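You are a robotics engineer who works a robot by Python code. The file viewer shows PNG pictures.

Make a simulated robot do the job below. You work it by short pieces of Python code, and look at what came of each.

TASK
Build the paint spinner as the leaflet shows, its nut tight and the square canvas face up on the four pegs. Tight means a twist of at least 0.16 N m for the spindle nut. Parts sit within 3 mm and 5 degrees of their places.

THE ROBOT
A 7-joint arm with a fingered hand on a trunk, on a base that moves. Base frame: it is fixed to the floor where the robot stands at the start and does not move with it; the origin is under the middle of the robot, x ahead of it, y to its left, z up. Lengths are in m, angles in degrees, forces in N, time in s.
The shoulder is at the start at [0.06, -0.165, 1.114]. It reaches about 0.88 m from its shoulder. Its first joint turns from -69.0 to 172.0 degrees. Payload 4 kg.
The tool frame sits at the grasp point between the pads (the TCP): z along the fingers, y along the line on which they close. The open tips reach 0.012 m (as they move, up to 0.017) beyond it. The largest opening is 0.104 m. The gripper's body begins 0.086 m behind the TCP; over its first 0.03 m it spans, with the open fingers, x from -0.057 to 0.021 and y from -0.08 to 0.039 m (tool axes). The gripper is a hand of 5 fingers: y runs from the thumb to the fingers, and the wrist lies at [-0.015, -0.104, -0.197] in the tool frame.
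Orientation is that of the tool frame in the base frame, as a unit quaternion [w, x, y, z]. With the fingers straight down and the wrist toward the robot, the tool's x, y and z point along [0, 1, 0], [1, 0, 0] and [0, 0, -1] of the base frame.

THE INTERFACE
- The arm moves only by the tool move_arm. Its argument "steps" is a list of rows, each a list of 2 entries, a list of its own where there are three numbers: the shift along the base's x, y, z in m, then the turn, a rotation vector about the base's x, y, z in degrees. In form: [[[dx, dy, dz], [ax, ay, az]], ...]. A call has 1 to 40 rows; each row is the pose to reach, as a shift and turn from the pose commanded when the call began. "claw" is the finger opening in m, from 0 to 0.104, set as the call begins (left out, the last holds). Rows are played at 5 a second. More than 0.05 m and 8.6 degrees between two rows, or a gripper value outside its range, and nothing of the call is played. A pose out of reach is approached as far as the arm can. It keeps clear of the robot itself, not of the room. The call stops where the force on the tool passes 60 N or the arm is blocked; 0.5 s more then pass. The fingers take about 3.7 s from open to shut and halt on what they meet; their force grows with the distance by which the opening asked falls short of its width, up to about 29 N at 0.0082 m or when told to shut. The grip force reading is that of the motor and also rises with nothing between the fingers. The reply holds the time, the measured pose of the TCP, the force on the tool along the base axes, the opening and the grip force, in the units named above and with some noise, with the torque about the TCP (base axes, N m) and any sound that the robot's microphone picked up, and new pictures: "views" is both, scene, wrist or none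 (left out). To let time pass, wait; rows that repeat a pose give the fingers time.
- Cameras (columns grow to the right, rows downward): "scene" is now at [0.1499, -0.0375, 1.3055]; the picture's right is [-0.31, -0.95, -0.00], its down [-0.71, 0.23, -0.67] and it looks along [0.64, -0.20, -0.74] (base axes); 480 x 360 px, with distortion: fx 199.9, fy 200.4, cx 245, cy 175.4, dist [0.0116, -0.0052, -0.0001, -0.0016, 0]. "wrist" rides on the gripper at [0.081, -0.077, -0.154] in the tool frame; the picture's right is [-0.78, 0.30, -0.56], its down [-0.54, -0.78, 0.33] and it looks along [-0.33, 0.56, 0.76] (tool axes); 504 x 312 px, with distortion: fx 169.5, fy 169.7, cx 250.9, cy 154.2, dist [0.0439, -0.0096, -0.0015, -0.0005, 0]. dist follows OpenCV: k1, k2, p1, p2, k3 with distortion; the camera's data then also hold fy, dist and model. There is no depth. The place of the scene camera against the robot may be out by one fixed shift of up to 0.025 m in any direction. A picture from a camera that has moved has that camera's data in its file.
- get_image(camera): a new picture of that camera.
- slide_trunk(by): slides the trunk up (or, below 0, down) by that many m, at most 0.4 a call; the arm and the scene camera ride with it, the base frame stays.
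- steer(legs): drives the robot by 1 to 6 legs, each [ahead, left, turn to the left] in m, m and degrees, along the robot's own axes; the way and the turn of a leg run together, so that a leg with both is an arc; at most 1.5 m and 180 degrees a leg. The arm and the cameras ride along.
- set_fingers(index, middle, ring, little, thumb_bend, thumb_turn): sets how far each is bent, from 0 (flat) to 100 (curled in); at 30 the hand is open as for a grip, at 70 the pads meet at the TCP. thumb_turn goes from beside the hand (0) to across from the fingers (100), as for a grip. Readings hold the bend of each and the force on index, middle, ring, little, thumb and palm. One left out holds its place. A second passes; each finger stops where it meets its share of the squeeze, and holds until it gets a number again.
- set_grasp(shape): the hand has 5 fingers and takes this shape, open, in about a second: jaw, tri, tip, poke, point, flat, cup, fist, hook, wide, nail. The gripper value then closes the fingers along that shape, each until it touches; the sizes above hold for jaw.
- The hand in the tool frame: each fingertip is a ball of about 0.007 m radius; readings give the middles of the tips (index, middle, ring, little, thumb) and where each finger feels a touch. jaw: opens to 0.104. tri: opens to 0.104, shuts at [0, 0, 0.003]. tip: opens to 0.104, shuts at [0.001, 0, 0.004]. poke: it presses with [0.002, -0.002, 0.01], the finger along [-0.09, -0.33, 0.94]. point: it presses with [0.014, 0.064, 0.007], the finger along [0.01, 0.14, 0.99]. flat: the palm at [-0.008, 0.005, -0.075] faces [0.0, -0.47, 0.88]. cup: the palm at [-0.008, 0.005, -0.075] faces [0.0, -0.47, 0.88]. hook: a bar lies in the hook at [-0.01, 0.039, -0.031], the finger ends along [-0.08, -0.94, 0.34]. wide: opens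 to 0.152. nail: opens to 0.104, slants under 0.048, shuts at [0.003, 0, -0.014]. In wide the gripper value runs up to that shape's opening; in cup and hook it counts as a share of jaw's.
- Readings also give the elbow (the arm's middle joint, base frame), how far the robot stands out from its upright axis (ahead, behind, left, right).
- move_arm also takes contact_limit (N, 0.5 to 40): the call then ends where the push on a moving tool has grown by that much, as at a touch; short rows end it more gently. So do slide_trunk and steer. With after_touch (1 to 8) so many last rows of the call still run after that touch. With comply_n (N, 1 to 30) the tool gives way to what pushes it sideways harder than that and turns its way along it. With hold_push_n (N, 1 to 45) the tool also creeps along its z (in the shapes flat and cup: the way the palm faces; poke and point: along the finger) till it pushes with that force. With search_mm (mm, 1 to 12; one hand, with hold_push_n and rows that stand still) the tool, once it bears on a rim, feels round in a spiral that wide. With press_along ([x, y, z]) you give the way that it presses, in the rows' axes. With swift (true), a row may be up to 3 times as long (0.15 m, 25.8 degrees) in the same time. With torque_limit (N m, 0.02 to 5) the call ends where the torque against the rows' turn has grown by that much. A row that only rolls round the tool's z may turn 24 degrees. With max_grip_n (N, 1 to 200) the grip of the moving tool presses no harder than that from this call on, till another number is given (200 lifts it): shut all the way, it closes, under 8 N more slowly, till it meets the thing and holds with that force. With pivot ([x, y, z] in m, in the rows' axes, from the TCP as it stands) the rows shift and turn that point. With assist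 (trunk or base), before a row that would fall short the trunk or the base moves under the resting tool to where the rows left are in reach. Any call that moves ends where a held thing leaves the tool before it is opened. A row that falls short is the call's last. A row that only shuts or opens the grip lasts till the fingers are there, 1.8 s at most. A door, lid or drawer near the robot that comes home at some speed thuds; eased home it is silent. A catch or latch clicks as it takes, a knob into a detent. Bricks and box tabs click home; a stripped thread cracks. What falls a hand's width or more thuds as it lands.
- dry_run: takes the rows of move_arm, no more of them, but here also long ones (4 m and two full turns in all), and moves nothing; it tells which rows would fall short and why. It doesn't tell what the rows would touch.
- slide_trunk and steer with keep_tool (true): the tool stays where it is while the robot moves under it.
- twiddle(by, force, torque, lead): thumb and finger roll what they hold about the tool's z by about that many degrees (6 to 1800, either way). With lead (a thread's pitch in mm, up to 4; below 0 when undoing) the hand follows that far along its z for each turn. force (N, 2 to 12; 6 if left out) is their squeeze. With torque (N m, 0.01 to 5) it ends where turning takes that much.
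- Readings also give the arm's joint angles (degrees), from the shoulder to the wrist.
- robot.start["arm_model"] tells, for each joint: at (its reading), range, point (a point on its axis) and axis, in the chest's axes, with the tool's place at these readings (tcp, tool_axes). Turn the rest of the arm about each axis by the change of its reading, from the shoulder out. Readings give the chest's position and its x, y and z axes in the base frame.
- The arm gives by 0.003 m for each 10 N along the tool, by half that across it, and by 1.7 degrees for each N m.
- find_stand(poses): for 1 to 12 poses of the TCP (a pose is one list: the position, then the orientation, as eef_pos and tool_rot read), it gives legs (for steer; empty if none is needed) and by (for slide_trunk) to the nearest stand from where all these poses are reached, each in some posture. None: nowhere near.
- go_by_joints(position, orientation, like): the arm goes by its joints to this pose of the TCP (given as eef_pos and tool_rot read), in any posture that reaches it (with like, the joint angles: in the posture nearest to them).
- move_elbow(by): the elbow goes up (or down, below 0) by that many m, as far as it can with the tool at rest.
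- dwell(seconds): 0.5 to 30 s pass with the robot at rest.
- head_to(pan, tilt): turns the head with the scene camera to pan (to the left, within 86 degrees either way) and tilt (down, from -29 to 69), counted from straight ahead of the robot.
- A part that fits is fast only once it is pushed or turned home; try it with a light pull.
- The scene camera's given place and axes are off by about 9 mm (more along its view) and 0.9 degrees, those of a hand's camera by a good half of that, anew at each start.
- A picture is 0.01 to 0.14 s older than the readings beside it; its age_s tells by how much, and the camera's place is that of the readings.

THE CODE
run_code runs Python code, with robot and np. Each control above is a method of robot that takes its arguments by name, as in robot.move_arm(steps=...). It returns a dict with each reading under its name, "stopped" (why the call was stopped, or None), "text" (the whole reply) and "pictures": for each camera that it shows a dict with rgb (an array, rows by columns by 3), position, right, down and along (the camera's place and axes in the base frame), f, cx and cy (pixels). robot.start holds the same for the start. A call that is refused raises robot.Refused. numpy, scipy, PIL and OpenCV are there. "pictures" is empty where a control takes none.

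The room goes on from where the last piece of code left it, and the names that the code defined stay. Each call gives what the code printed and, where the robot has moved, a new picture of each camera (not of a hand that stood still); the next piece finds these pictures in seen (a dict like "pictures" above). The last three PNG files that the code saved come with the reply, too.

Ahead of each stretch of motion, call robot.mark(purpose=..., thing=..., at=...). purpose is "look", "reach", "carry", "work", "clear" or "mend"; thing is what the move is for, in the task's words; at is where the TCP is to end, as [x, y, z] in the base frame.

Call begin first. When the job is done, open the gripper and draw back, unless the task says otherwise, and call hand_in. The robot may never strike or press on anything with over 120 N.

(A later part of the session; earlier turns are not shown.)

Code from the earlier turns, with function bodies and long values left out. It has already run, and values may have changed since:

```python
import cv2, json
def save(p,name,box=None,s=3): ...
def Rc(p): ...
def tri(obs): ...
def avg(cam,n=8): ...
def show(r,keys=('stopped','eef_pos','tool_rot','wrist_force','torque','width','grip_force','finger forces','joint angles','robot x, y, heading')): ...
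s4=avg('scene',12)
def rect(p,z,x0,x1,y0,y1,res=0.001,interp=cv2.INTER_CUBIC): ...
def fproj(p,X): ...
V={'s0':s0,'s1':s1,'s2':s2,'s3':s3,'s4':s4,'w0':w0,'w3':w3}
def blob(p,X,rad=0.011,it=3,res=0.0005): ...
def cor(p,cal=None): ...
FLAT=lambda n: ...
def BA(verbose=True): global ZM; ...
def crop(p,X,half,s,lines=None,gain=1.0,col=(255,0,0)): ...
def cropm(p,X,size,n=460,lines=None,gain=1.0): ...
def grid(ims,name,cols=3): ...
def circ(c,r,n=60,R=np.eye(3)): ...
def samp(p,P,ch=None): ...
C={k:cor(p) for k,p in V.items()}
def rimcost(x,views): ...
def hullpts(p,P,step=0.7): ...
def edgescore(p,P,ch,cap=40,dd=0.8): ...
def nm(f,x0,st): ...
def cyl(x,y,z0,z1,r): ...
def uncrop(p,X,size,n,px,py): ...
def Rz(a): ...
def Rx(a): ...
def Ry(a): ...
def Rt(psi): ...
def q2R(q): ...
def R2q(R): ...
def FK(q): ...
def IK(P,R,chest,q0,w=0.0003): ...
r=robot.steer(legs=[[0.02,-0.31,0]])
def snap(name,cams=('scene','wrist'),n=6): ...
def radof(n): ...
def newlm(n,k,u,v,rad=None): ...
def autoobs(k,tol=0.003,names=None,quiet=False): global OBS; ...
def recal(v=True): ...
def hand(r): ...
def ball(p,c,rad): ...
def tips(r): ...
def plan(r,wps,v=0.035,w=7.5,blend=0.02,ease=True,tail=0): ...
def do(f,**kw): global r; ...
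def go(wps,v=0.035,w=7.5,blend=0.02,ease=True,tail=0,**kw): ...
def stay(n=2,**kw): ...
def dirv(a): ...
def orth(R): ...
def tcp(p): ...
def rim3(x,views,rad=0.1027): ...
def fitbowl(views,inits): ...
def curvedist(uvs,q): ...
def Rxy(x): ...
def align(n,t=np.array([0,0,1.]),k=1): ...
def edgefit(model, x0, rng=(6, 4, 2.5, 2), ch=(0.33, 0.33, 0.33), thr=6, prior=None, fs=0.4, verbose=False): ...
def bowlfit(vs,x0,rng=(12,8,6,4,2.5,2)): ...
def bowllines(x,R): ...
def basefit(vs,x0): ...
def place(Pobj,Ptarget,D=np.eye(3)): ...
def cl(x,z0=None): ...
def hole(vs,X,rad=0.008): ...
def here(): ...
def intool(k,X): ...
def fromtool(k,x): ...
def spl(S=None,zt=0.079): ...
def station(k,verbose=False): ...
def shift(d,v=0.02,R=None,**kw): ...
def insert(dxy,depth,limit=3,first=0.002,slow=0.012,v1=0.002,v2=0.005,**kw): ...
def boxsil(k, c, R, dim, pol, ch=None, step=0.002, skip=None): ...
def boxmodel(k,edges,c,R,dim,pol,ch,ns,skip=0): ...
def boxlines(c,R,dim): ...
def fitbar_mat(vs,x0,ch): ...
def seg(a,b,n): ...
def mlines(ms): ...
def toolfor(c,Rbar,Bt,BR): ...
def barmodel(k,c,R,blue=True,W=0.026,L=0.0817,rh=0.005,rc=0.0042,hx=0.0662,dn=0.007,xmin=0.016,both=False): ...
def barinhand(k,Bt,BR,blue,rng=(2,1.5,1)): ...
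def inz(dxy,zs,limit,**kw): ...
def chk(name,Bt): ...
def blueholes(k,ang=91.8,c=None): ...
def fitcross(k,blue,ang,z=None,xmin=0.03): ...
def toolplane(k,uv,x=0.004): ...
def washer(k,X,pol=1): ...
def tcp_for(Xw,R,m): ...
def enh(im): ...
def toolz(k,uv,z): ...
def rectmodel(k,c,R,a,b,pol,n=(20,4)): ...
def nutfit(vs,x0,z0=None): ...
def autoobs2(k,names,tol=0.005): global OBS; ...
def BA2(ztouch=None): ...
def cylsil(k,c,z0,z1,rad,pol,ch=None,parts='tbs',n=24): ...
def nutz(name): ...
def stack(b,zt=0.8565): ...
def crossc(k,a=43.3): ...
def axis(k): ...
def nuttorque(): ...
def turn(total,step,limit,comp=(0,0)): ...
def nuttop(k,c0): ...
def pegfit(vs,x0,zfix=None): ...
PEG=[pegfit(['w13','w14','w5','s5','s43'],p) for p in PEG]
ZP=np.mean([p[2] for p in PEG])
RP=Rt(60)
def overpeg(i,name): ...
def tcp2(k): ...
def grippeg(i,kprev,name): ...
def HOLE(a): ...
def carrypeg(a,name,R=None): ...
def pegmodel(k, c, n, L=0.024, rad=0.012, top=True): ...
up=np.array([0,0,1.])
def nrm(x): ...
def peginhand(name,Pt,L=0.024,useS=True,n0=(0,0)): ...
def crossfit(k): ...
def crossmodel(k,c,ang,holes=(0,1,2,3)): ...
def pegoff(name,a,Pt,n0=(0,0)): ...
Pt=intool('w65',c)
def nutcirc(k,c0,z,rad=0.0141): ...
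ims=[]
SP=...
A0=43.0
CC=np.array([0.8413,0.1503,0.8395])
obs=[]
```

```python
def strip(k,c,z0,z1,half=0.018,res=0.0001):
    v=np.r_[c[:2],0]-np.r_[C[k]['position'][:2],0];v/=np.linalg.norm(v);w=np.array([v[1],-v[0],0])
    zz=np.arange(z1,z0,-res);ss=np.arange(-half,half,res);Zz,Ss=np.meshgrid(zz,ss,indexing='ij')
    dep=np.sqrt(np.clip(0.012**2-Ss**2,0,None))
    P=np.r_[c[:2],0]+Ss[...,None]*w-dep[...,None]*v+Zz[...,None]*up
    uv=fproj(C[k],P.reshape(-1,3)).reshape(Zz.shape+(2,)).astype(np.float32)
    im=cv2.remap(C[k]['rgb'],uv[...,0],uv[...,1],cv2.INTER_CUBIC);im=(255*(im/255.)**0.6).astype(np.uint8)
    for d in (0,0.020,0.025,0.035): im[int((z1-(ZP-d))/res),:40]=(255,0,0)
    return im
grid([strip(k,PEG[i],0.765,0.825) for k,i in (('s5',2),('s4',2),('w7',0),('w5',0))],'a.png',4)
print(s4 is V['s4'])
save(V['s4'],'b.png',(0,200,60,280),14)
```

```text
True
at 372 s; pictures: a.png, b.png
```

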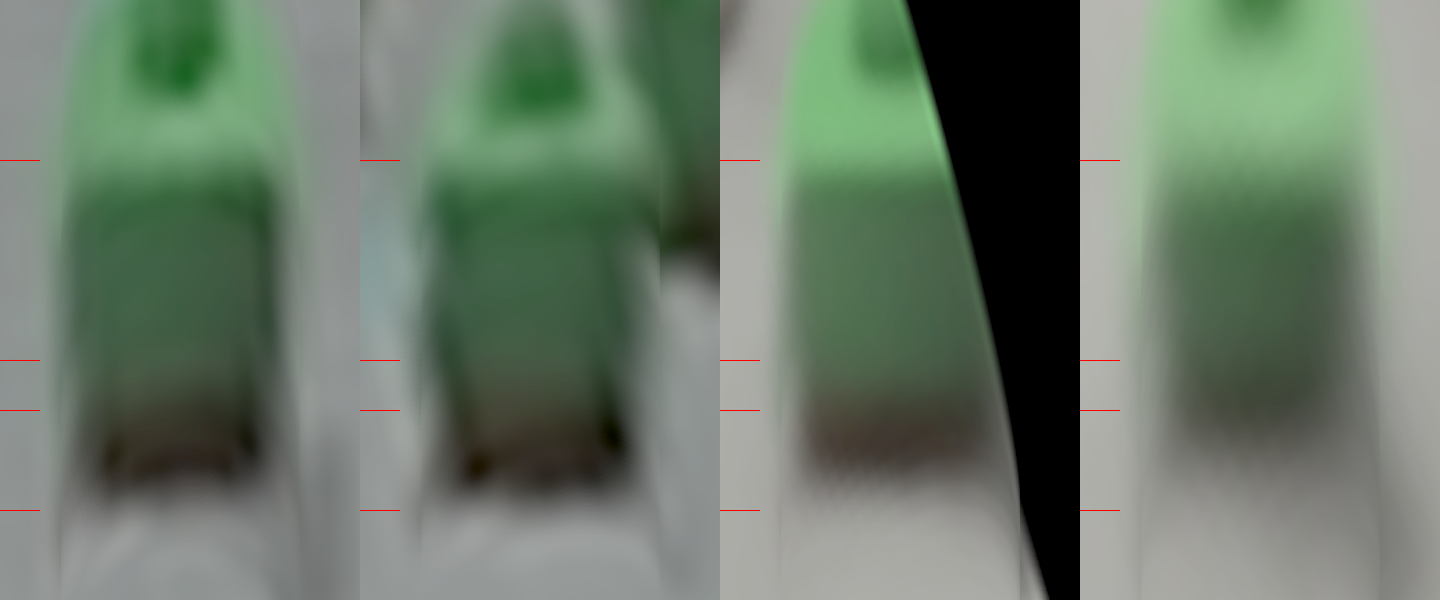

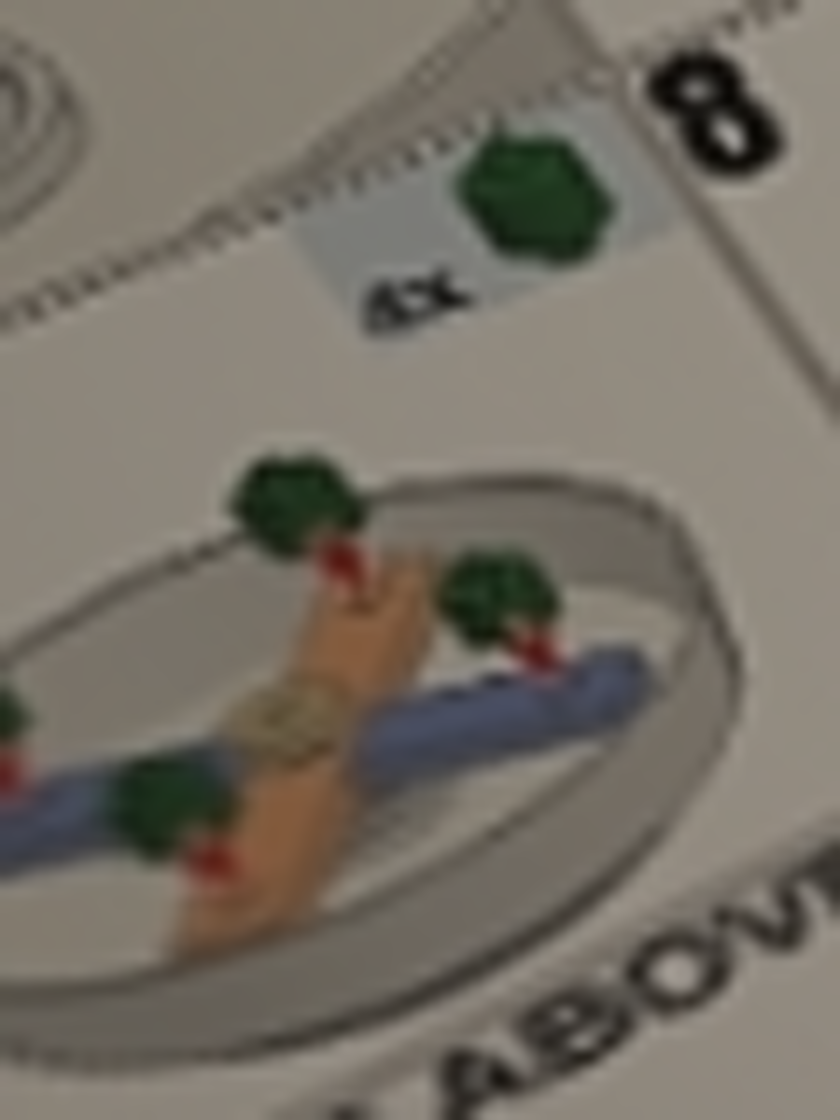

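```python
LP=0.0228
do(robot.move_arm,steps=[[[0,-0.0002,-z],[0,0,0]] for z in (0.002,0.004,0.0045)])
def letgo(name):
    P,R=hand(r)
    robot.mark(purpose="clear",thing="peg",at=(P+[0,0,0.045]).tolist())
    stay(1,claw=0.033)
    do(robot.move_arm,steps=[[[0,0,z],[0,0,0]] for z in (0.005,0.016,0.030,0.041,0.045)])
    snap(name)
letgo('71')
def overpeg(i,name):
    G=np.r_[PEG[i][:2],ZP-0.006]
    robot.mark(purpose="reach",thing="peg",at=G.tolist())
    P,R=here()
    rows=plan(r,[([0.77,-0.02,max(P[2],0.895)],RP),(G+[0.005,0.015,0.075],RP),(G+[0,0,0.045],RP)],v=0.035)
    rows+=[[(np.array(rows[-1][0])-[0,0,z]).tolist(),rows[-1][1]] for z in (0.008,0.013,0.016)]
    do(robot.move_arm,steps=rows,claw=0.036)
    snap(name);k='w'+name
    x=edgefit(lambda x:pegmodel(k,np.r_[x[:2],ZP],up,LP,x[2]),np.r_[PEG[i][:2],0.012],(3,2,1.5),thr=2,verbose=True);print(x,PEG[i],tcp(V[k])[0]);return x
xp=overpeg(2,'72')
def pegcheck(k,a):
    cc,aa=crossfit(k);h=cc+0.066*dirv(aa+a-A0)
    x=edgefit(lambda x:pegmodel(k,np.r_[x[:2],h[2]+LP],nrm(x[2:4]),LP,x[4]),np.r_[h[:2],0,0,0.012],(3,2,1.5),thr=2,verbose=True)
    c=np.r_[x[:2],h[2]+LP];n=nrm(x[2:4]);print(k,a,'top-hole',(c-h)[:2],'bottom-hole',(c-n*LP-h)[:2],'tilt',np.degrees(n[:2]));return c,n
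c,n=pegcheck('w71',43);c2,n2=pegcheck('s72',43)
grid([cropm(C['w71'],c,0.08,460,mlines(pegmodel('w71',c,n,LP)),1.5),cropm(C['s72'],c,0.08,460,mlines(pegmodel('s72',c2,n2,LP)),1.5),cropm(C['w72'],PEG[2][:3],0.08,460,[circ(PEG[2][:3],0.012)],1.5)],'a.png',3)
```

```text
stopped None; eef_pos [0.8911, 0.1965, 0.857]; wrist_force [-0.3, -0.1, 0.1]; torque [0.01, 0.02, 0.01]; width 0.0153; grip_force 13.7; finger forces [7.3, 5.8, 0.0, 0.0, 13.0, 0.0]; joint angles [64.7, -0.8, -47.3, 53.5, 56.8, -69.8, -23.2]; 
  >> touch [[0.006, 0.0104, 0.0047], [-0.0074, 0.0116, 0.0039], None, None, [0.0002, -0.0106, 0.0036]]
  >> joints allow a turn about the tool's z of [110.0, -30.0]
   psi 60.1 z [-0.0024 -0.0014 -1.    ] elbow [0.5909, -0.0821, 0.9924]
stopped None; eef_pos [0.8892, 0.1951, 0.8557]; wrist_force [-0.4, 0.0, 0.4]; torque [0.01, 0.0, 0.01]; width 0.0321; grip_force 0.1; finger forces [0.0, 0.1, 0.0, 0.0, 0.1, 0.0]; joint angles [64.6, -0.7, -47.3, 53.8, 56.7, -69.9, -23.0]; 
  >> mean force [0.25, 0.02, -0.02]
  >> joints allow a turn about the tool's z of [110.0, -30.0]
   psi 60.1 z [-0.0024 -0.0014 -1.    ] elbow [0.5898, -0.0837, 0.9926]
stopped None; eef_pos [0.8893, 0.1941, 0.9021]; wrist_force [0.3, 0.3, -0.6]; torque [-0.02, 0.01, 0.01]; width 0.0321; grip_force 0.1; finger forces [0.0, 0.1, 0.0, 0.0, 0.1, 0.0]; joint angles [68.1, -0.6, -46.0, 55.4, 57.5, -74.1, -21.0]; 
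  >> joints allow a turn about the tool's z of [110.0, -30.0]
   psi 60.1 z [-0.0024 -0.0014 -1.    ] elbow [0.5982, -0.0839, 1.0119]
stopped None; eef_pos [0.5906, -0.2962, 0.8328]; wrist_force [-1.1, 0.1, -0.4]; torque [0.01, 0.0, -0.01]; width 0.0354; grip_force 0.0; finger forces [0.1, 0.0, 0.0, 0.0, 0.1, 0.0]; joint angles [-22.7, 62.0, 27.6, 110.7, 95.9, -78.3, -54.0]; 
  >> joints allow a turn about the tool's z of [120.0, -150.0]
   psi 59.6 z [ 0.  0. -1.] elbow [0.2359, -0.405, 0.9803]
n 102 inl 81 med 0.27
[ 0.591  -0.2955  0.0115] [ 0.5906 -0.2971  0.8088  0.0121] [ 0.5898 -0.297   0.8329]
n 182 inl 137 med 0.26
cross [0.8403 0.1502] 41.53267554322294 vs bowl [-0.     0.001] z 0.8387801856208598
n 100 inl 97 med 0.14
w71 43 top-hole [0.0008 0.0002] bottom-hole [0.0013 0.0006] tilt [-1.3628 -0.9196]
n 211 inl 151 med 0.26
cross [0.841  0.1502] 41.55001477520368 vs bowl [0.0017 0.0011] z 0.8395127074066543
n 103 inl 92 med 0.15
s72 43 top-hole [0.0034 0.0013] bottom-hole [-0.0001  0.0007] tilt [8.6304 1.4016]
at 380 s; pictures: scene, wrist, a.png
```

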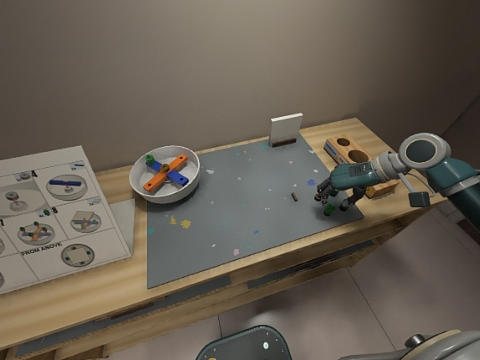

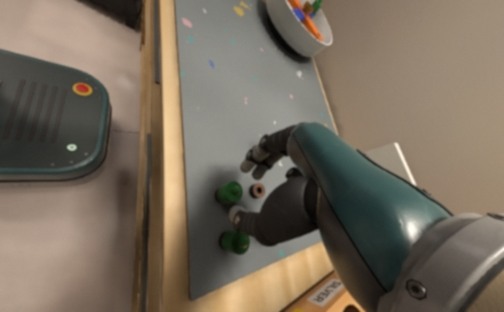

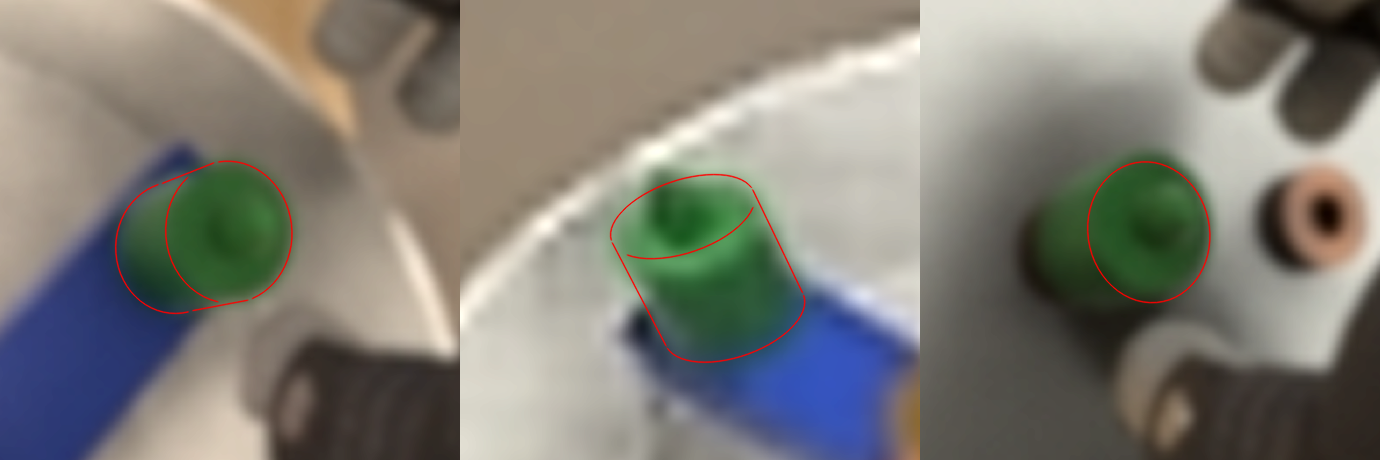

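```python
A0=41.6
def grippeg(xy,kprev,name):
    d=np.r_[xy,ZP-0.0065]-tcp2(kprev);print('d',d)
    do(robot.move_arm,steps=[[(d*[1,1,s]).tolist(),[0,0,0]] for s in (0.2,0.55,0.85,1)])
    stay(2,claw=0.0,max_grip_n=14);print(r['fingertips'])
    snap(name)
    Pt=intool('w'+name,np.r_[xy,ZP]);print('peg in tool',Pt);return Pt
Pt=grippeg((PEG[2][:2]+xp[:2])/2,'w72','73')
assert r['grip_force']>8 and r['width']>0.01
carrypeg(A0+270,'74')
c,n,h=pegoff('74',A0+270,Pt)
```

```text
d [ 0.0006  0.0003 -0.0304]
stopped None; eef_pos [0.5932, -0.296, 0.8022]; wrist_force [0.5, -0.6, -0.2]; torque [0.02, 0.01, 0.0]; width 0.0354; grip_force 0.2; finger forces [0.0, 0.1, 0.0, 0.0, 0.0, 0.0]; joint angles [-21.9, 60.4, 23.3, 108.6, 93.8, -75.6, -56.6]; 
  >> joints allow a turn about the tool's z of [130.0, -150.0]
   psi 59.6 z [ 0.0019 -0.0005 -1.    ] elbow [0.2346, -0.3994, 0.9703]
stopped None; eef_pos [0.5928, -0.2957, 0.8019]; wrist_force [1.6, 2.6, 0.9]; torque [0.03, 0.0, -0.06]; width 0.0137; grip_force 13.9; finger forces [9.9, 5.1, 0.0, 0.1, 12.8, 0.1]; joint angles [-22.0, 60.3, 23.4, 108.6, 93.8, -75.6, -56.8]; 
  >> mean force [0.49, 0.97, 0.48]
  >> touch [[0.0081, 0.0109, 0.0053], [-0.0059, 0.0089, 0.004], None, None, [-0.0002, -0.0115, 0.0026]]
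  >> joints allow a turn about the tool's z of [130.0, -150.0]
   psi 59.6 z [ 0.0005  0.0019 -1.    ] elbow [0.232, -0.4007, 0.9684]
[[0.0095, 0.0139, 0.0049], [-0.0084, 0.0124, 0.0032], [-0.0243, -0.0071, -0.062], [-0.0359, -0.008, -0.0673], [-0.001, -0.0163, 0.003]]
peg in tool [ 0.0004 -0.0007 -0.0084]
stopped None; eef_pos [0.8828, 0.1013, 0.8836]; wrist_force [0.0, 0.0, 0.5]; torque [0.0, 0.01, -0.02]; width 0.0125; grip_force 14.4; finger forces [10.0, 4.8, 0.1, 0.1, 13.2, 0.1]; joint angles [63.3, 12.3, -45.3, 66.7, 63.0, -75.9, -23.7]; 
  >> touch [[0.0082, 0.0109, 0.0049], [-0.0057, 0.0092, 0.0044], None, None, [-0.0006, -0.0121, 0.003]]
  >> joints allow a turn about the tool's z of [140.0, -40.0]
   psi 60.1 z [-0.0005 -0.0019 -1.    ] elbow [0.5847, -0.1615, 0.9878]
[[0.0095, 0.0139, 0.0049], [-0.0085, 0.0126, 0.0039], [-0.0255, -0.0047, -0.0657], [-0.0362, -0.006, -0.0709], [0.0008, -0.0165, 0.0029]]
n 105 inl 77 med 0.27
top [0.8796 0.1016 0.8932] tool [ 0.0012 -0.0017 -0.0084] tilt deg [-1.923   0.5126] r 0.011380956295767719
n 251 inl 182 med 0.27
cross [0.8403 0.1504] 41.64992795144761 vs bowl [0.0001 0.0012] z 0.8398641338424411
hole [0.8842 0.1011 0.8399] bottom-hole [-0.0038  0.0003  0.0305] tip-hole [-0.0034  0.0002  0.0205]
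at 389 s; pictures: scene, wrist, a.png
```

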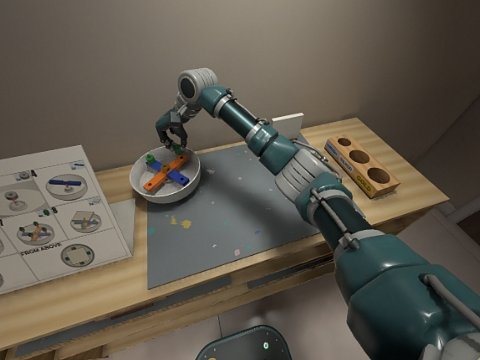

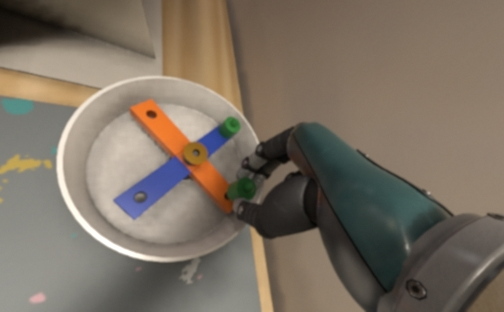

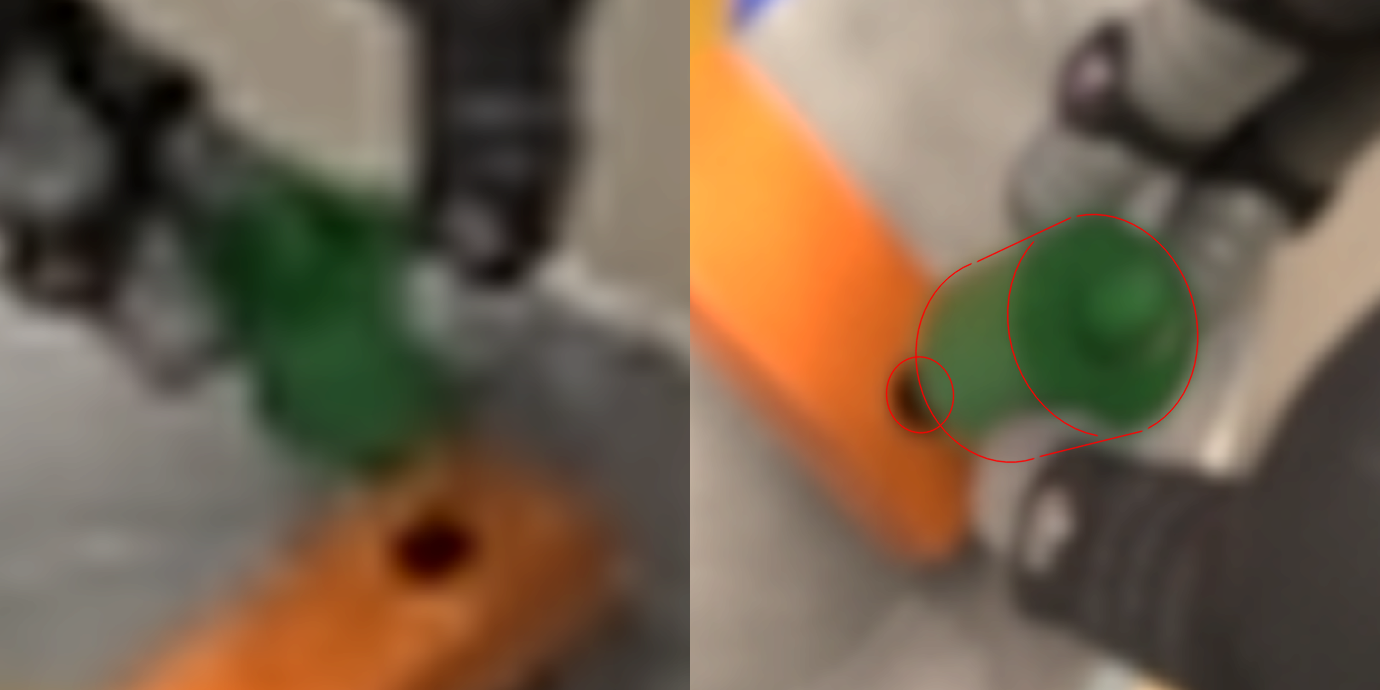

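```python
Pt=np.array([0.0006,-0.0011,-0.0072])
do(robot.move_arm,steps=[[[0.003*min(1,z/0.008),-0.0007*min(1,z/0.008),-z],[0,0,0]] for z in (0.003,0.008,0.012,0.015,0.016)])
snap('75');c,n,h=pegoff('75',A0+270,Pt)
d=h-(c-n*(LP+0.004));print(d)
if np.linalg.norm(d[:2])<0.002:
    dz=(c-h)[2]-LP
    inz(d[:2]*0.8,np.linspace(0.001,dz+0.001,10),3)
    snap('76');c,n,h=pegoff('76',A0+270,Pt)
def tiltinfo(ks,angs):
    for k in ks: print(k,[((blob(C[k],HOLE(a),0.009,5,0.00025)[3]-HOLE(a))[:2]*1000).round(1) for a in angs])
tiltinfo(('s74','s75','s76'),(A0+90,A0+180))
```

```text
stopped None; eef_pos [0.8864, 0.1013, 0.8681]; wrist_force [-0.7, 0.1, -0.1]; torque [0.03, 0.02, -0.02]; width 0.013; grip_force 13.8; finger forces [10.5, 3.7, 0.0, 0.0, 13.6, 0.1]; joint angles [62.4, 11.8, -45.5, 64.8, 62.8, -74.3, -25.3]; 
  >> touch [[0.0085, 0.0103, 0.005], [-0.0068, 0.0076, 0.0042], None, None, [0.0009, -0.0113, 0.0029]]
  >> joints allow a turn about the tool's z of [140.0, -40.0]
   psi 60.1 z [-0.0024 -0.0014 -1.    ] elbow [0.5798, -0.1583, 0.9799]
n 103 inl 81 med 0.19
top [0.8841 0.1015 0.8739] tool [ 0.0009 -0.001  -0.0072] tilt deg [-1.0775  1.2415] r 0.011531205022106302
n 187 inl 138 med 0.3
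cross [0.8404 0.15  ] 41.66645343979501 vs bowl [0.0005 0.0008] z 0.8384835672975288
hole [0.8843 0.1007 0.8385] bottom-hole [0.0002 0.0004 0.0127] tip-hole [0.0004 0.0002 0.0027]
[-0.0003 -0.0003 -0.0087]
stopped None; eef_pos [0.8859, 0.1011, 0.8545]; wrist_force [-0.5, -0.2, 0.6]; torque [0.02, 0.0, 0.05]; width 0.0127; grip_force 14.1; finger forces [10.8, 5.0, 0.0, 0.0, 13.3, 0.1]; joint angles [61.2, 11.9, -45.7, 64.6, 62.4, -73.2, -26.0]; 
  >> touch [[0.0072, 0.0097, 0.0049], [-0.0065, 0.0079, 0.0039], None, None, [-0.0003, -0.0129, 0.0028]]
  >> joints allow a turn about the tool's z of [140.0, -40.0]
   psi 60.1 z [ 0.  0. -1.] elbow [0.5792, -0.1624, 0.9781]
n 103 inl 82 med 0.18
top [0.8836 0.0999 0.8631] tool [ 0.0006 -0.0015 -0.0072] tilt deg [-1.6955 -0.0746] r 0.011537792411900708
n 175 inl 115 med 0.36
cross [0.8406 0.1497] 41.16752032346784 vs bowl [0.0004 0.0008] z 0.8401428391100288
hole [0.884  0.1    0.8401] bottom-hole [ 0.0003 -0.0001  0.0002] tip-hole [ 0.0006 -0.0001 -0.0098]
s74 [array([ 0.4, -0.1]), array([0.2, 0.3])]
s75 [array([ 0.4, -0.2]), array([0.2, 0.3])]
s76 [array([0.5, 0.5]), array([-0.4,  0.3])]
at 392 s; pictures: scene, wrist, a.png
```

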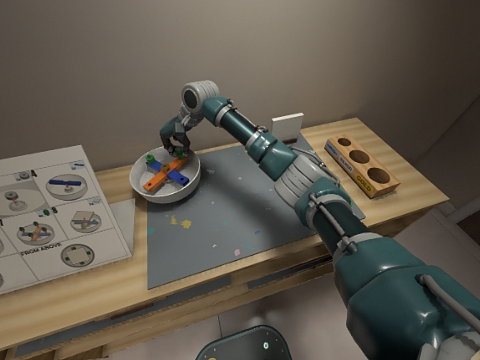

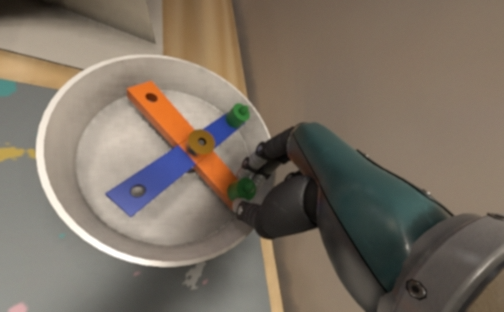

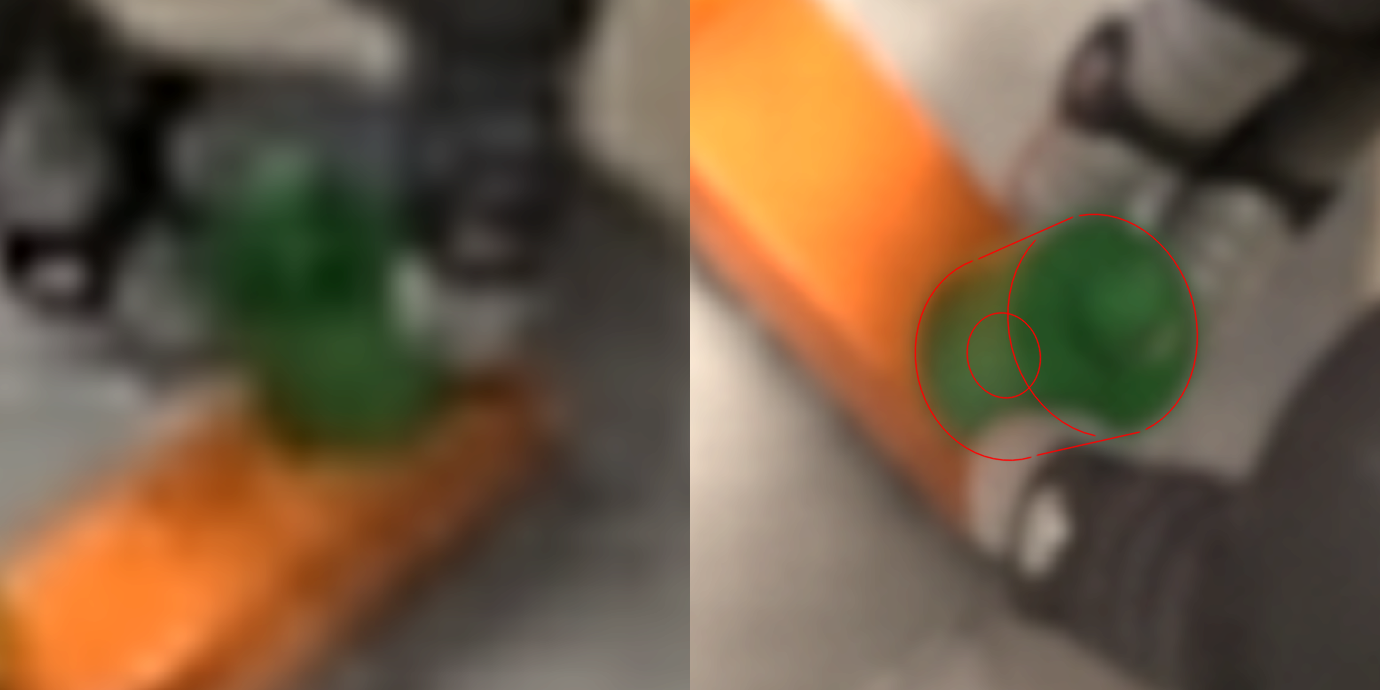

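```python
do(robot.move_arm,steps=[[[0,0,-0.001],[0,0,0]],[[0,0,-0.002],[0,0,0]]])
snap('77',cams=('scene',));tiltinfo(('s77',),(A0+90,A0+180))
letgo('78')
c,n=pegcheck('w78',A0+270);pegcheck('w78',A0)
xp=overpeg(1,'79')
assert np.linalg.norm(xp[:2]-PEG[1][:2])<0.004
cc,A0=crossfit('s79')
grid([cropm(C['w78'],CC,0.22,460,None,1.3),cropm(C['s79'],CC,0.22,460,None,1.2),cropm(C['w79'],PEG[1][:3],0.08,460,[circ(PEG[1][:3],0.012)],1.5)],'a.png',3)
```

```text
stopped None; eef_pos [0.8864, 0.0999, 0.8533]; wrist_force [0.5, 0.2, 0.8]; torque [0.03, 0.01, 0.01]; width 0.0127; grip_force 14.4; finger forces [10.6, 5.2, 0.1, 0.0, 13.4, 0.0]; joint angles [61.2, 11.8, -45.7, 64.3, 62.4, -73.0, -26.2]; 
  >> touch [[0.0071, 0.0093, 0.005], [-0.0064, 0.0075, 0.0053], None, None, [0.0004, -0.0126, 0.0022]]
  >> joints allow a turn about the tool's z of [140.0, -40.0]
   psi 60.1 z [ 0.  0. -1.] elbow [0.5784, -0.1603, 0.9747]
s77 [array([2.2, 0.9]), array([-0.1,  0.4])]
stopped None; eef_pos [0.8859, 0.1015, 0.8526]; wrist_force [-0.2, 0.7, -0.7]; torque [0.01, 0.04, 0.01]; width 0.0322; grip_force 0.1; finger forces [0.0, 0.0, 0.1, 0.0, 0.1, 0.1]; joint angles [61.0, 11.9, -45.7, 64.6, 62.4, -73.0, -26.1]; 
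  >> mean force [0.44, 0.02, 0.05]
  >> joints allow a turn about the tool's z of [140.0, -40.0]
   psi 60.1 z [ 0.  0. -1.] elbow [0.5789, -0.1591, 0.9747]
stopped None; eef_pos [0.8848, 0.1008, 0.8974]; wrist_force [-0.5, 1.0, 1.0]; torque [0.0, -0.02, -0.04]; width 0.0322; grip_force 0.0; finger forces [0.0, 0.1, 0.0, 0.1, 0.0, 0.0]; joint angles [64.6, 12.0, -44.6, 66.1, 63.3, -77.2, -23.8]; 
  >> joints allow a turn about the tool's z of [140.0, -40.0]
   psi 60.1 z [ 0.  0. -1.] elbow [0.5882, -0.1598, 0.9945]
n 183 inl 138 med 0.26
cross [0.8404 0.1494] 41.17510520209895 vs bowl [-0.0002  0.0002] z 0.8387389450816325
n 103 inl 85 med 0.22
w78 311.6 top-hole [-0.0002  0.0002] bottom-hole [0.0004 0.0001] tilt [-1.4058  0.1499]
n 183 inl 138 med 0.26
cross [0.8404 0.1494] 41.17510520209895 vs bowl [-0.0002  0.0002] z 0.8387389450816325
n 101 inl 91 med 0.13
w78 41.6 top-hole [-0.0001  0.0007] bottom-hole [0.0009 0.0022] tilt [-2.5477 -3.7138]
stopped None; eef_pos [0.6485, -0.3541, 0.8313]; wrist_force [0.1, -0.1, 0.3]; torque [-0.02, 0.06, 0.01]; width 0.0347; grip_force 0.0; finger forces [0.1, 0.0, 0.1, 0.0, 0.0, 0.1]; joint angles [-5.3, 74.9, 4.7, 91.9, 107.8, -72.2, -65.3]; 
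  >> joints allow a turn about the tool's z of [200.0, -130.0]
   psi 60.1 z [ 0.  0. -1.] elbow [0.2874, -0.4307, 1.0381]
n 102 inl 77 med 0.26
[ 0.6482 -0.3491  0.0113] [ 0.6473 -0.351   0.8093  0.0122] [ 0.6476 -0.353   0.8311]
n 191 inl 125 med 0.39
cross [0.8407 0.1483] 39.959130765853324 vs bowl [ 0.0013 -0.0007] z 0.8393137379986869
at 400 s; pictures: scene, wrist, a.png
```

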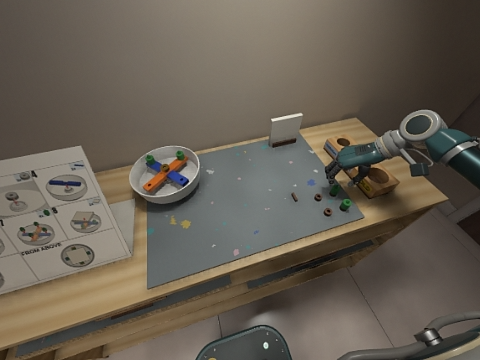

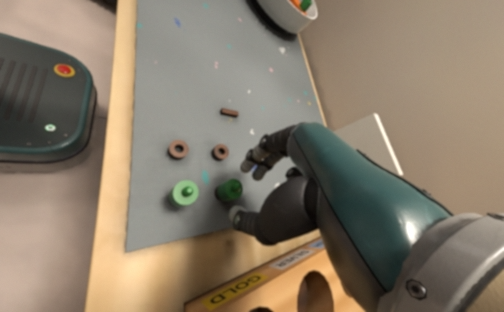

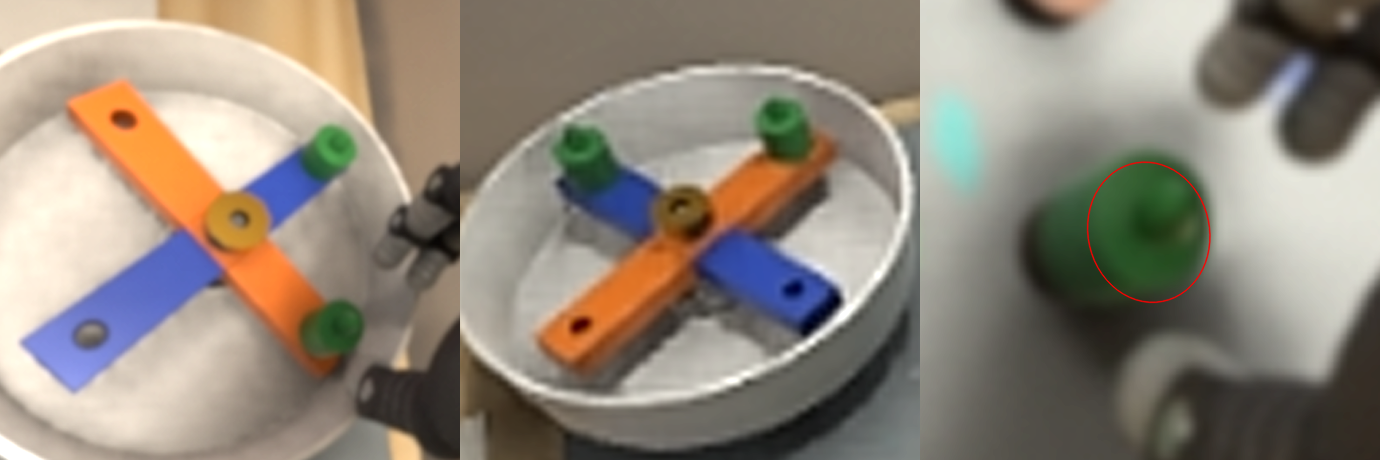

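```python
A0=41.2
tiltinfo(('s78','s79'),(A0+90,A0+180))
Pt=grippeg((PEG[1][:2]+xp[:2])/2,'w79','80')
assert r['grip_force']>8 and r['width']>0.01
Pt=np.array([0.0,-0.001,(Pt[2]-0.007*2)/3])
carrypeg(A0+180,'81')
def crossmodel2(k,c,yaws,pitches,holes):
    out=[];cp=C[k]['position']
    for j in range(4):
        R=Rz(yaws[j%2]+90*(j%2))@Ry(-pitches[j%2])@Rx(pitches[1] if j%2==0 else -pitches[0])@Rz(180*(j//2))
        m=barmodel(k,c,R,j%2==0,W=0.0265,L=0.0817,rh=0.005,rc=0,hx=0.066,xmin=0.022)
        R=Rz(A0+90*j)
        for mm,nn,pt in zip(m[:3],(R[:,1],-R[:,1],R[:,0]),([0.05,0.013,0],[0.05,-0.013,0],[0.08,0,0])):
            if (cp-CC-R@pt)@nn<0:
                if j in holes: out.append(mm)
                elif len(mm[1])>20: out.append((mm[0],mm[1][:13],mm[2][:13])+mm[3:])
        if j in holes: out+= [m[3],m[3]]
    return out
def crossfit2(k,holes):
    b=station(k);c0=b+[0.0003,0.0009,-0.0115]
    def pr(x): return c0+x[:3],x[3:5]*1000,x[5:7]*1000
    x=edgefit(lambda x:crossmodel2(k,*pr(x),holes),[0,0,0,A0/1000,A0/1000,0,0],(4,3,2,1.5),thr=4,verbose=True,prior=lambda x:np.tile(np.r_[x[:2]/0.003,x[2]/0.002,(x[3]-x[4])/0.002],6))
    c,y,p=pr(x);print('dc',x[:3],'yaw',y,'pitch',p)
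    return [c+Rz(y[j%2]+90*(j%2))@Ry(-p[j%2])@Rz(180*(j//2))@[0.066,0,0] for j in range(4)],y,p
def pegoff2(name,j,Pt,holes):
    k='w'+name
    c,n=peginhand(name,Pt,LP,False);H,y,p=crossfit2(k,holes);h=H[j]
    bot=c-n*LP;tip=c-n*(LP+0.010);print('hole',h,'bottom-hole',bot-h,'tip-hole',tip-h)
    grid([cropm(C[kk],c-[0,0,0.015],0.08,690,(mlines(pegmodel(kk,c,n,LP))+[circ(h,0.005)]) if kk[0]=='w' else None,1.6) for kk in ('s'+name,k)],'a.png',2)
    return c,n,h
c,n,h=pegoff2('81',2,Pt,(1,2))
tiltinfo(('s81',),(A0+90,A0+180))
```

```text
s78 [array([-0.3, -0.2]), array([-0.5, -0.5])]
s79 [array([-0.5, -0.4]), array([-0.6, -0.8])]
d [-0.0003  0.0035 -0.0287]
stopped None; eef_pos [0.649, -0.3501, 0.8039]; wrist_force [0.4, 0.1, -0.5]; torque [0.01, 0.03, 0.03]; width 0.0347; grip_force 0.1; finger forces [0.0, 0.1, 0.0, 0.0, 0.1, 0.0]; joint angles [-4.1, 72.2, 1.7, 91.0, 105.5, -70.6, -66.6]; 
  >> joints allow a turn about the tool's z of [200.0, -130.0]
   psi 60.1 z [ 0.0019 -0.0005 -1.    ] elbow [0.2866, -0.4249, 1.0231]
stopped None; eef_pos [0.6473, -0.3487, 0.8028]; wrist_force [0.5, 2.0, -0.1]; torque [0.02, 0.01, 0.03]; width 0.017; grip_force 9.9; finger forces [6.7, 4.9, 0.1, 0.1, 9.2, 0.1]; joint angles [-4.5, 72.3, 2.0, 91.1, 105.6, -70.5, -66.6]; 
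  >> mean force [0.3, 0.77, 0.24]
  >> touch [[0.0077, 0.0111, 0.0052], [-0.0056, 0.0113, 0.0044], None, None, [0.0001, -0.011, 0.0021]]
  >> joints allow a turn about the tool's z of [200.0, -130.0]
   psi 60.1 z [ 0.0019 -0.0005 -1.    ] elbow [0.2866, -0.4249, 1.0231]
[[0.0091, 0.0154, 0.004], [-0.0098, 0.0144, 0.0025], [-0.025, -0.0066, -0.0622], [-0.0367, -0.0076, -0.067], [0.0006, -0.0174, 0.0023]]
peg in tool [-0.0012 -0.0015 -0.0058]
stopped None; eef_pos [0.7928, 0.1077, 0.8852]; wrist_force [-0.8, 0.3, -0.3]; torque [-0.02, 0.03, 0.0]; width 0.0169; grip_force 10.0; finger forces [6.4, 2.5, 0.0, 0.1, 8.7, 0.0]; joint angles [55.6, 20.0, -46.9, 92.0, 60.5, -79.6, -8.7]; 
  >> touch [[0.0082, 0.0117, 0.0049], [-0.0058, 0.0104, 0.0037], None, None, [0.0019, -0.0113, 0.0015]]
  >> joints allow a turn about the tool's z of [90.0, -110.0]
   psi 60.1 z [-0.0005 -0.0019 -1.    ] elbow [0.5537, -0.2034, 0.9539]
[[0.0105, 0.0146, 0.0038], [-0.0098, 0.0144, 0.0025], [-0.025, -0.0046, -0.0652], [-0.0369, -0.0063, -0.0705], [0.0007, -0.017, 0.0031]]
n 101 inl 80 med 0.26
top [0.7918 0.1084 0.8931] tool [ 0.0003 -0.0005 -0.0066] tilt deg [-1.4609  0.2318] r 0.011486269083453534
n 168 inl 147 med 0.21
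dc [-0.0007 -0.0006 -0.0004] yaw [41.1809 41.1437] pitch [-1.5957  0.8207]
hole [0.7903 0.1068 0.8422] bottom-hole [0.0021 0.0015 0.0281] tip-hole [0.0023 0.0015 0.0181]
s81 [array([-0.5, -0.2]), array([ 0.1, -0.8])]
at 408 s; pictures: scene, wrist, a.png
```

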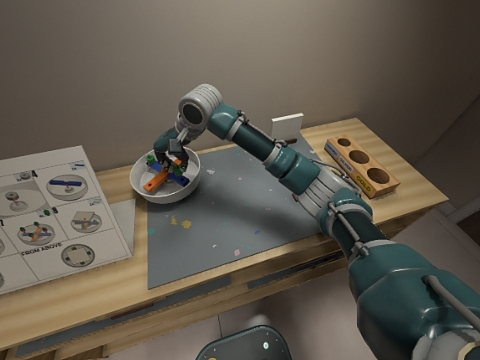

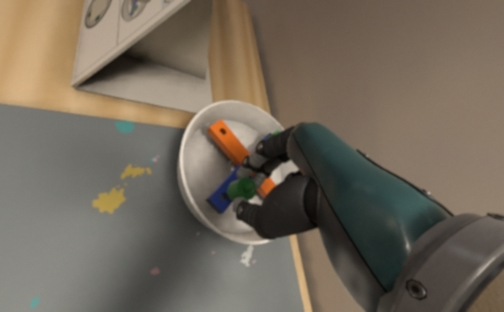

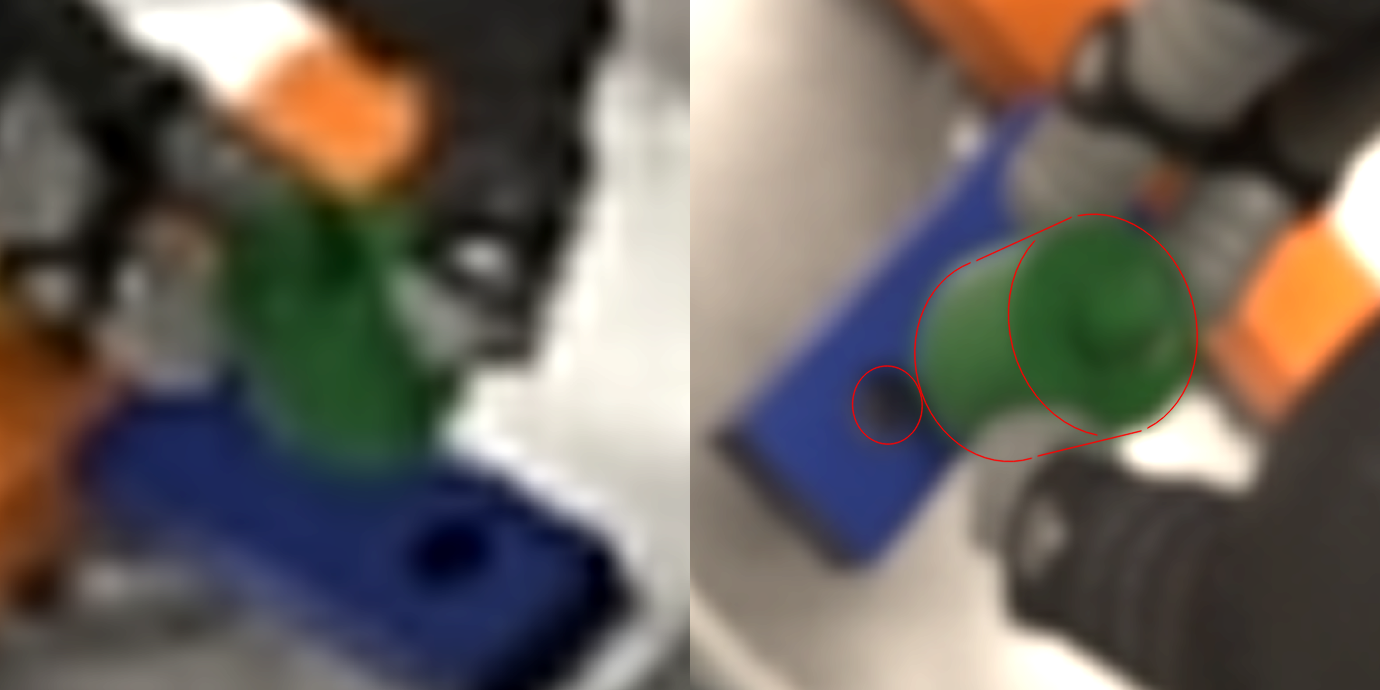

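```python
import inspect
do(robot.move_arm,steps=[[[-0.0017*s,-0.0013*s,-z],[0,0,0]] for s,z in ((0.6,0.004),(1,0.009),(1,0.013),(1,0.014))])
snap('82',n=10)
c,n,h=pegoff2('82',2,Pt,(1,2))
```

```text
stopped None; eef_pos [0.7913, 0.1059, 0.8689]; wrist_force [0.3, 0.0, -0.7]; torque [0.02, 0.02, -0.04]; width 0.0163; grip_force 9.6; finger forces [6.1, 2.8, 0.0, 0.0, 8.6, 0.0]; joint angles [54.0, 20.5, -47.3, 92.1, 59.8, -78.2, -9.3]; 
  >> touch [[0.0079, 0.0115, 0.0039], [-0.0055, 0.0094, 0.0042], None, None, [-0.0003, -0.0108, 0.0017]]
  >> joints allow a turn about the tool's z of [90.0, -110.0]
   psi 60.1 z [-0.0005 -0.0019 -1.    ] elbow [0.5501, -0.2069, 0.9483]
n 107 inl 82 med 0.29
top [0.7911 0.1058 0.8773] tool [-0.0001 -0.0002 -0.0067] tilt deg [ 0.7423 -1.603 ] r 0.011342862380748211
n 154 inl 128 med 0.13
dc [-0.0007 -0.0003 -0.0002] yaw [40.1712 40.1302] pitch [-1.1749 -0.4582]
hole [0.79   0.1069 0.8411] bottom-hole [ 0.0008 -0.0005  0.0134] tip-hole [ 0.0007 -0.0002  0.0034]
at 410 s; pictures: scene, wrist, a.png
```

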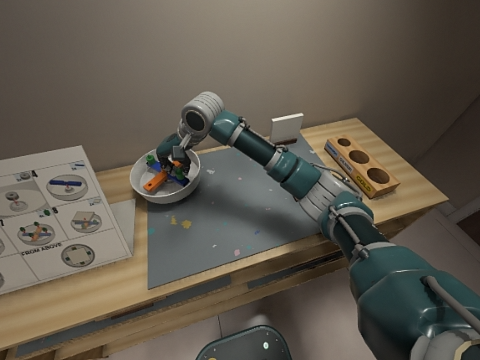

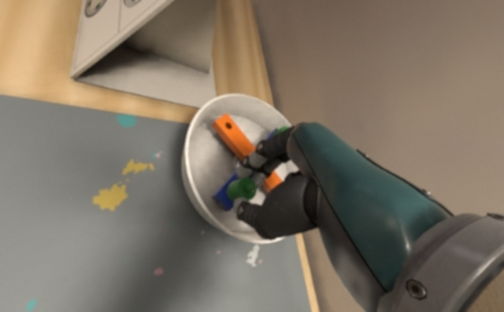

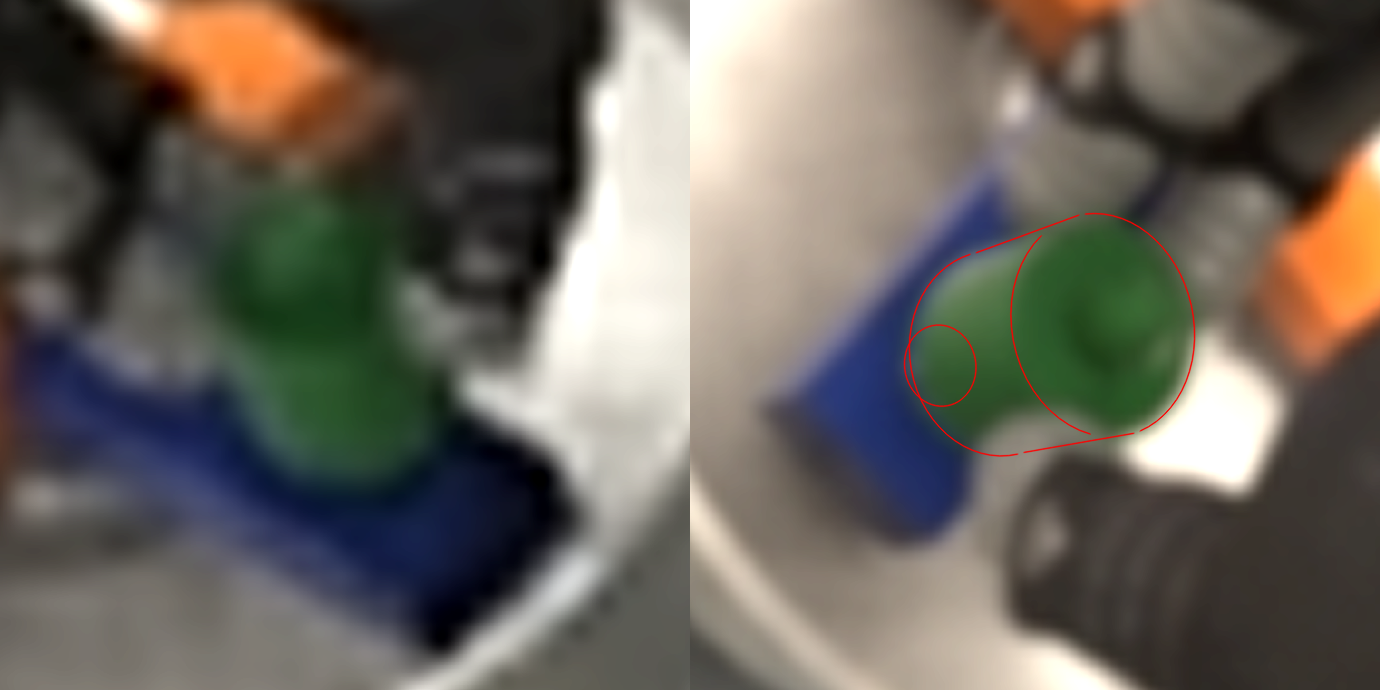

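```python
d=h-(c-n*(LP+0.004));dz=(c-h)[2]-LP;print(d,dz)
z0=hand(r)[0][2]
inz([d[0]*0.5,d[1]*0.7],np.linspace(0.001,dz+0.003,10),3)
print('went',z0-hand(r)[0][2])
snap('83',n=10)
c,n,h=pegoff2('83',2,Pt,(1,))
```

```text
[-0.0008  0.0004 -0.0094] 0.013354375431502682
stopped None; eef_pos [0.7893, 0.1055, 0.8553]; wrist_force [0.0, 0.0, 0.6]; torque [0.01, 0.02, 0.01]; width 0.015; grip_force 9.6; finger forces [6.3, 2.5, 0.0, 0.0, 8.7, 0.0]; joint angles [52.5, 20.6, -47.8, 91.8, 59.0, -76.6, -10.0]; 
  >> touch [[0.0082, 0.0108, 0.0039], [-0.0059, 0.0094, 0.0044], None, None, [-0.0004, -0.0107, 0.0028]]
  >> joints allow a turn about the tool's z of [90.0, -120.0]
   psi 60.1 z [ 0.0019 -0.0005 -1.    ] elbow [0.5428, -0.2064, 0.9367]
went 0.013600000000000056
n 105 inl 74 med 0.25
top [0.7891 0.1049 0.8609] tool [ 0.0003 -0.0007 -0.0066] tilt deg [-2.3799 -3.0212] r 0.011303065706491387
n 127 inl 122 med 0.12
dc [0.0001 0.0001 0.    ] yaw [39.7746 39.7746] pitch [-4.152   0.7624]
hole [0.7903 0.1066 0.8434] bottom-hole [-0.0002 -0.0005 -0.0052] tip-hole [ 0.0002  0.     -0.0152]
at 412 s; pictures: scene, wrist, a.png
```

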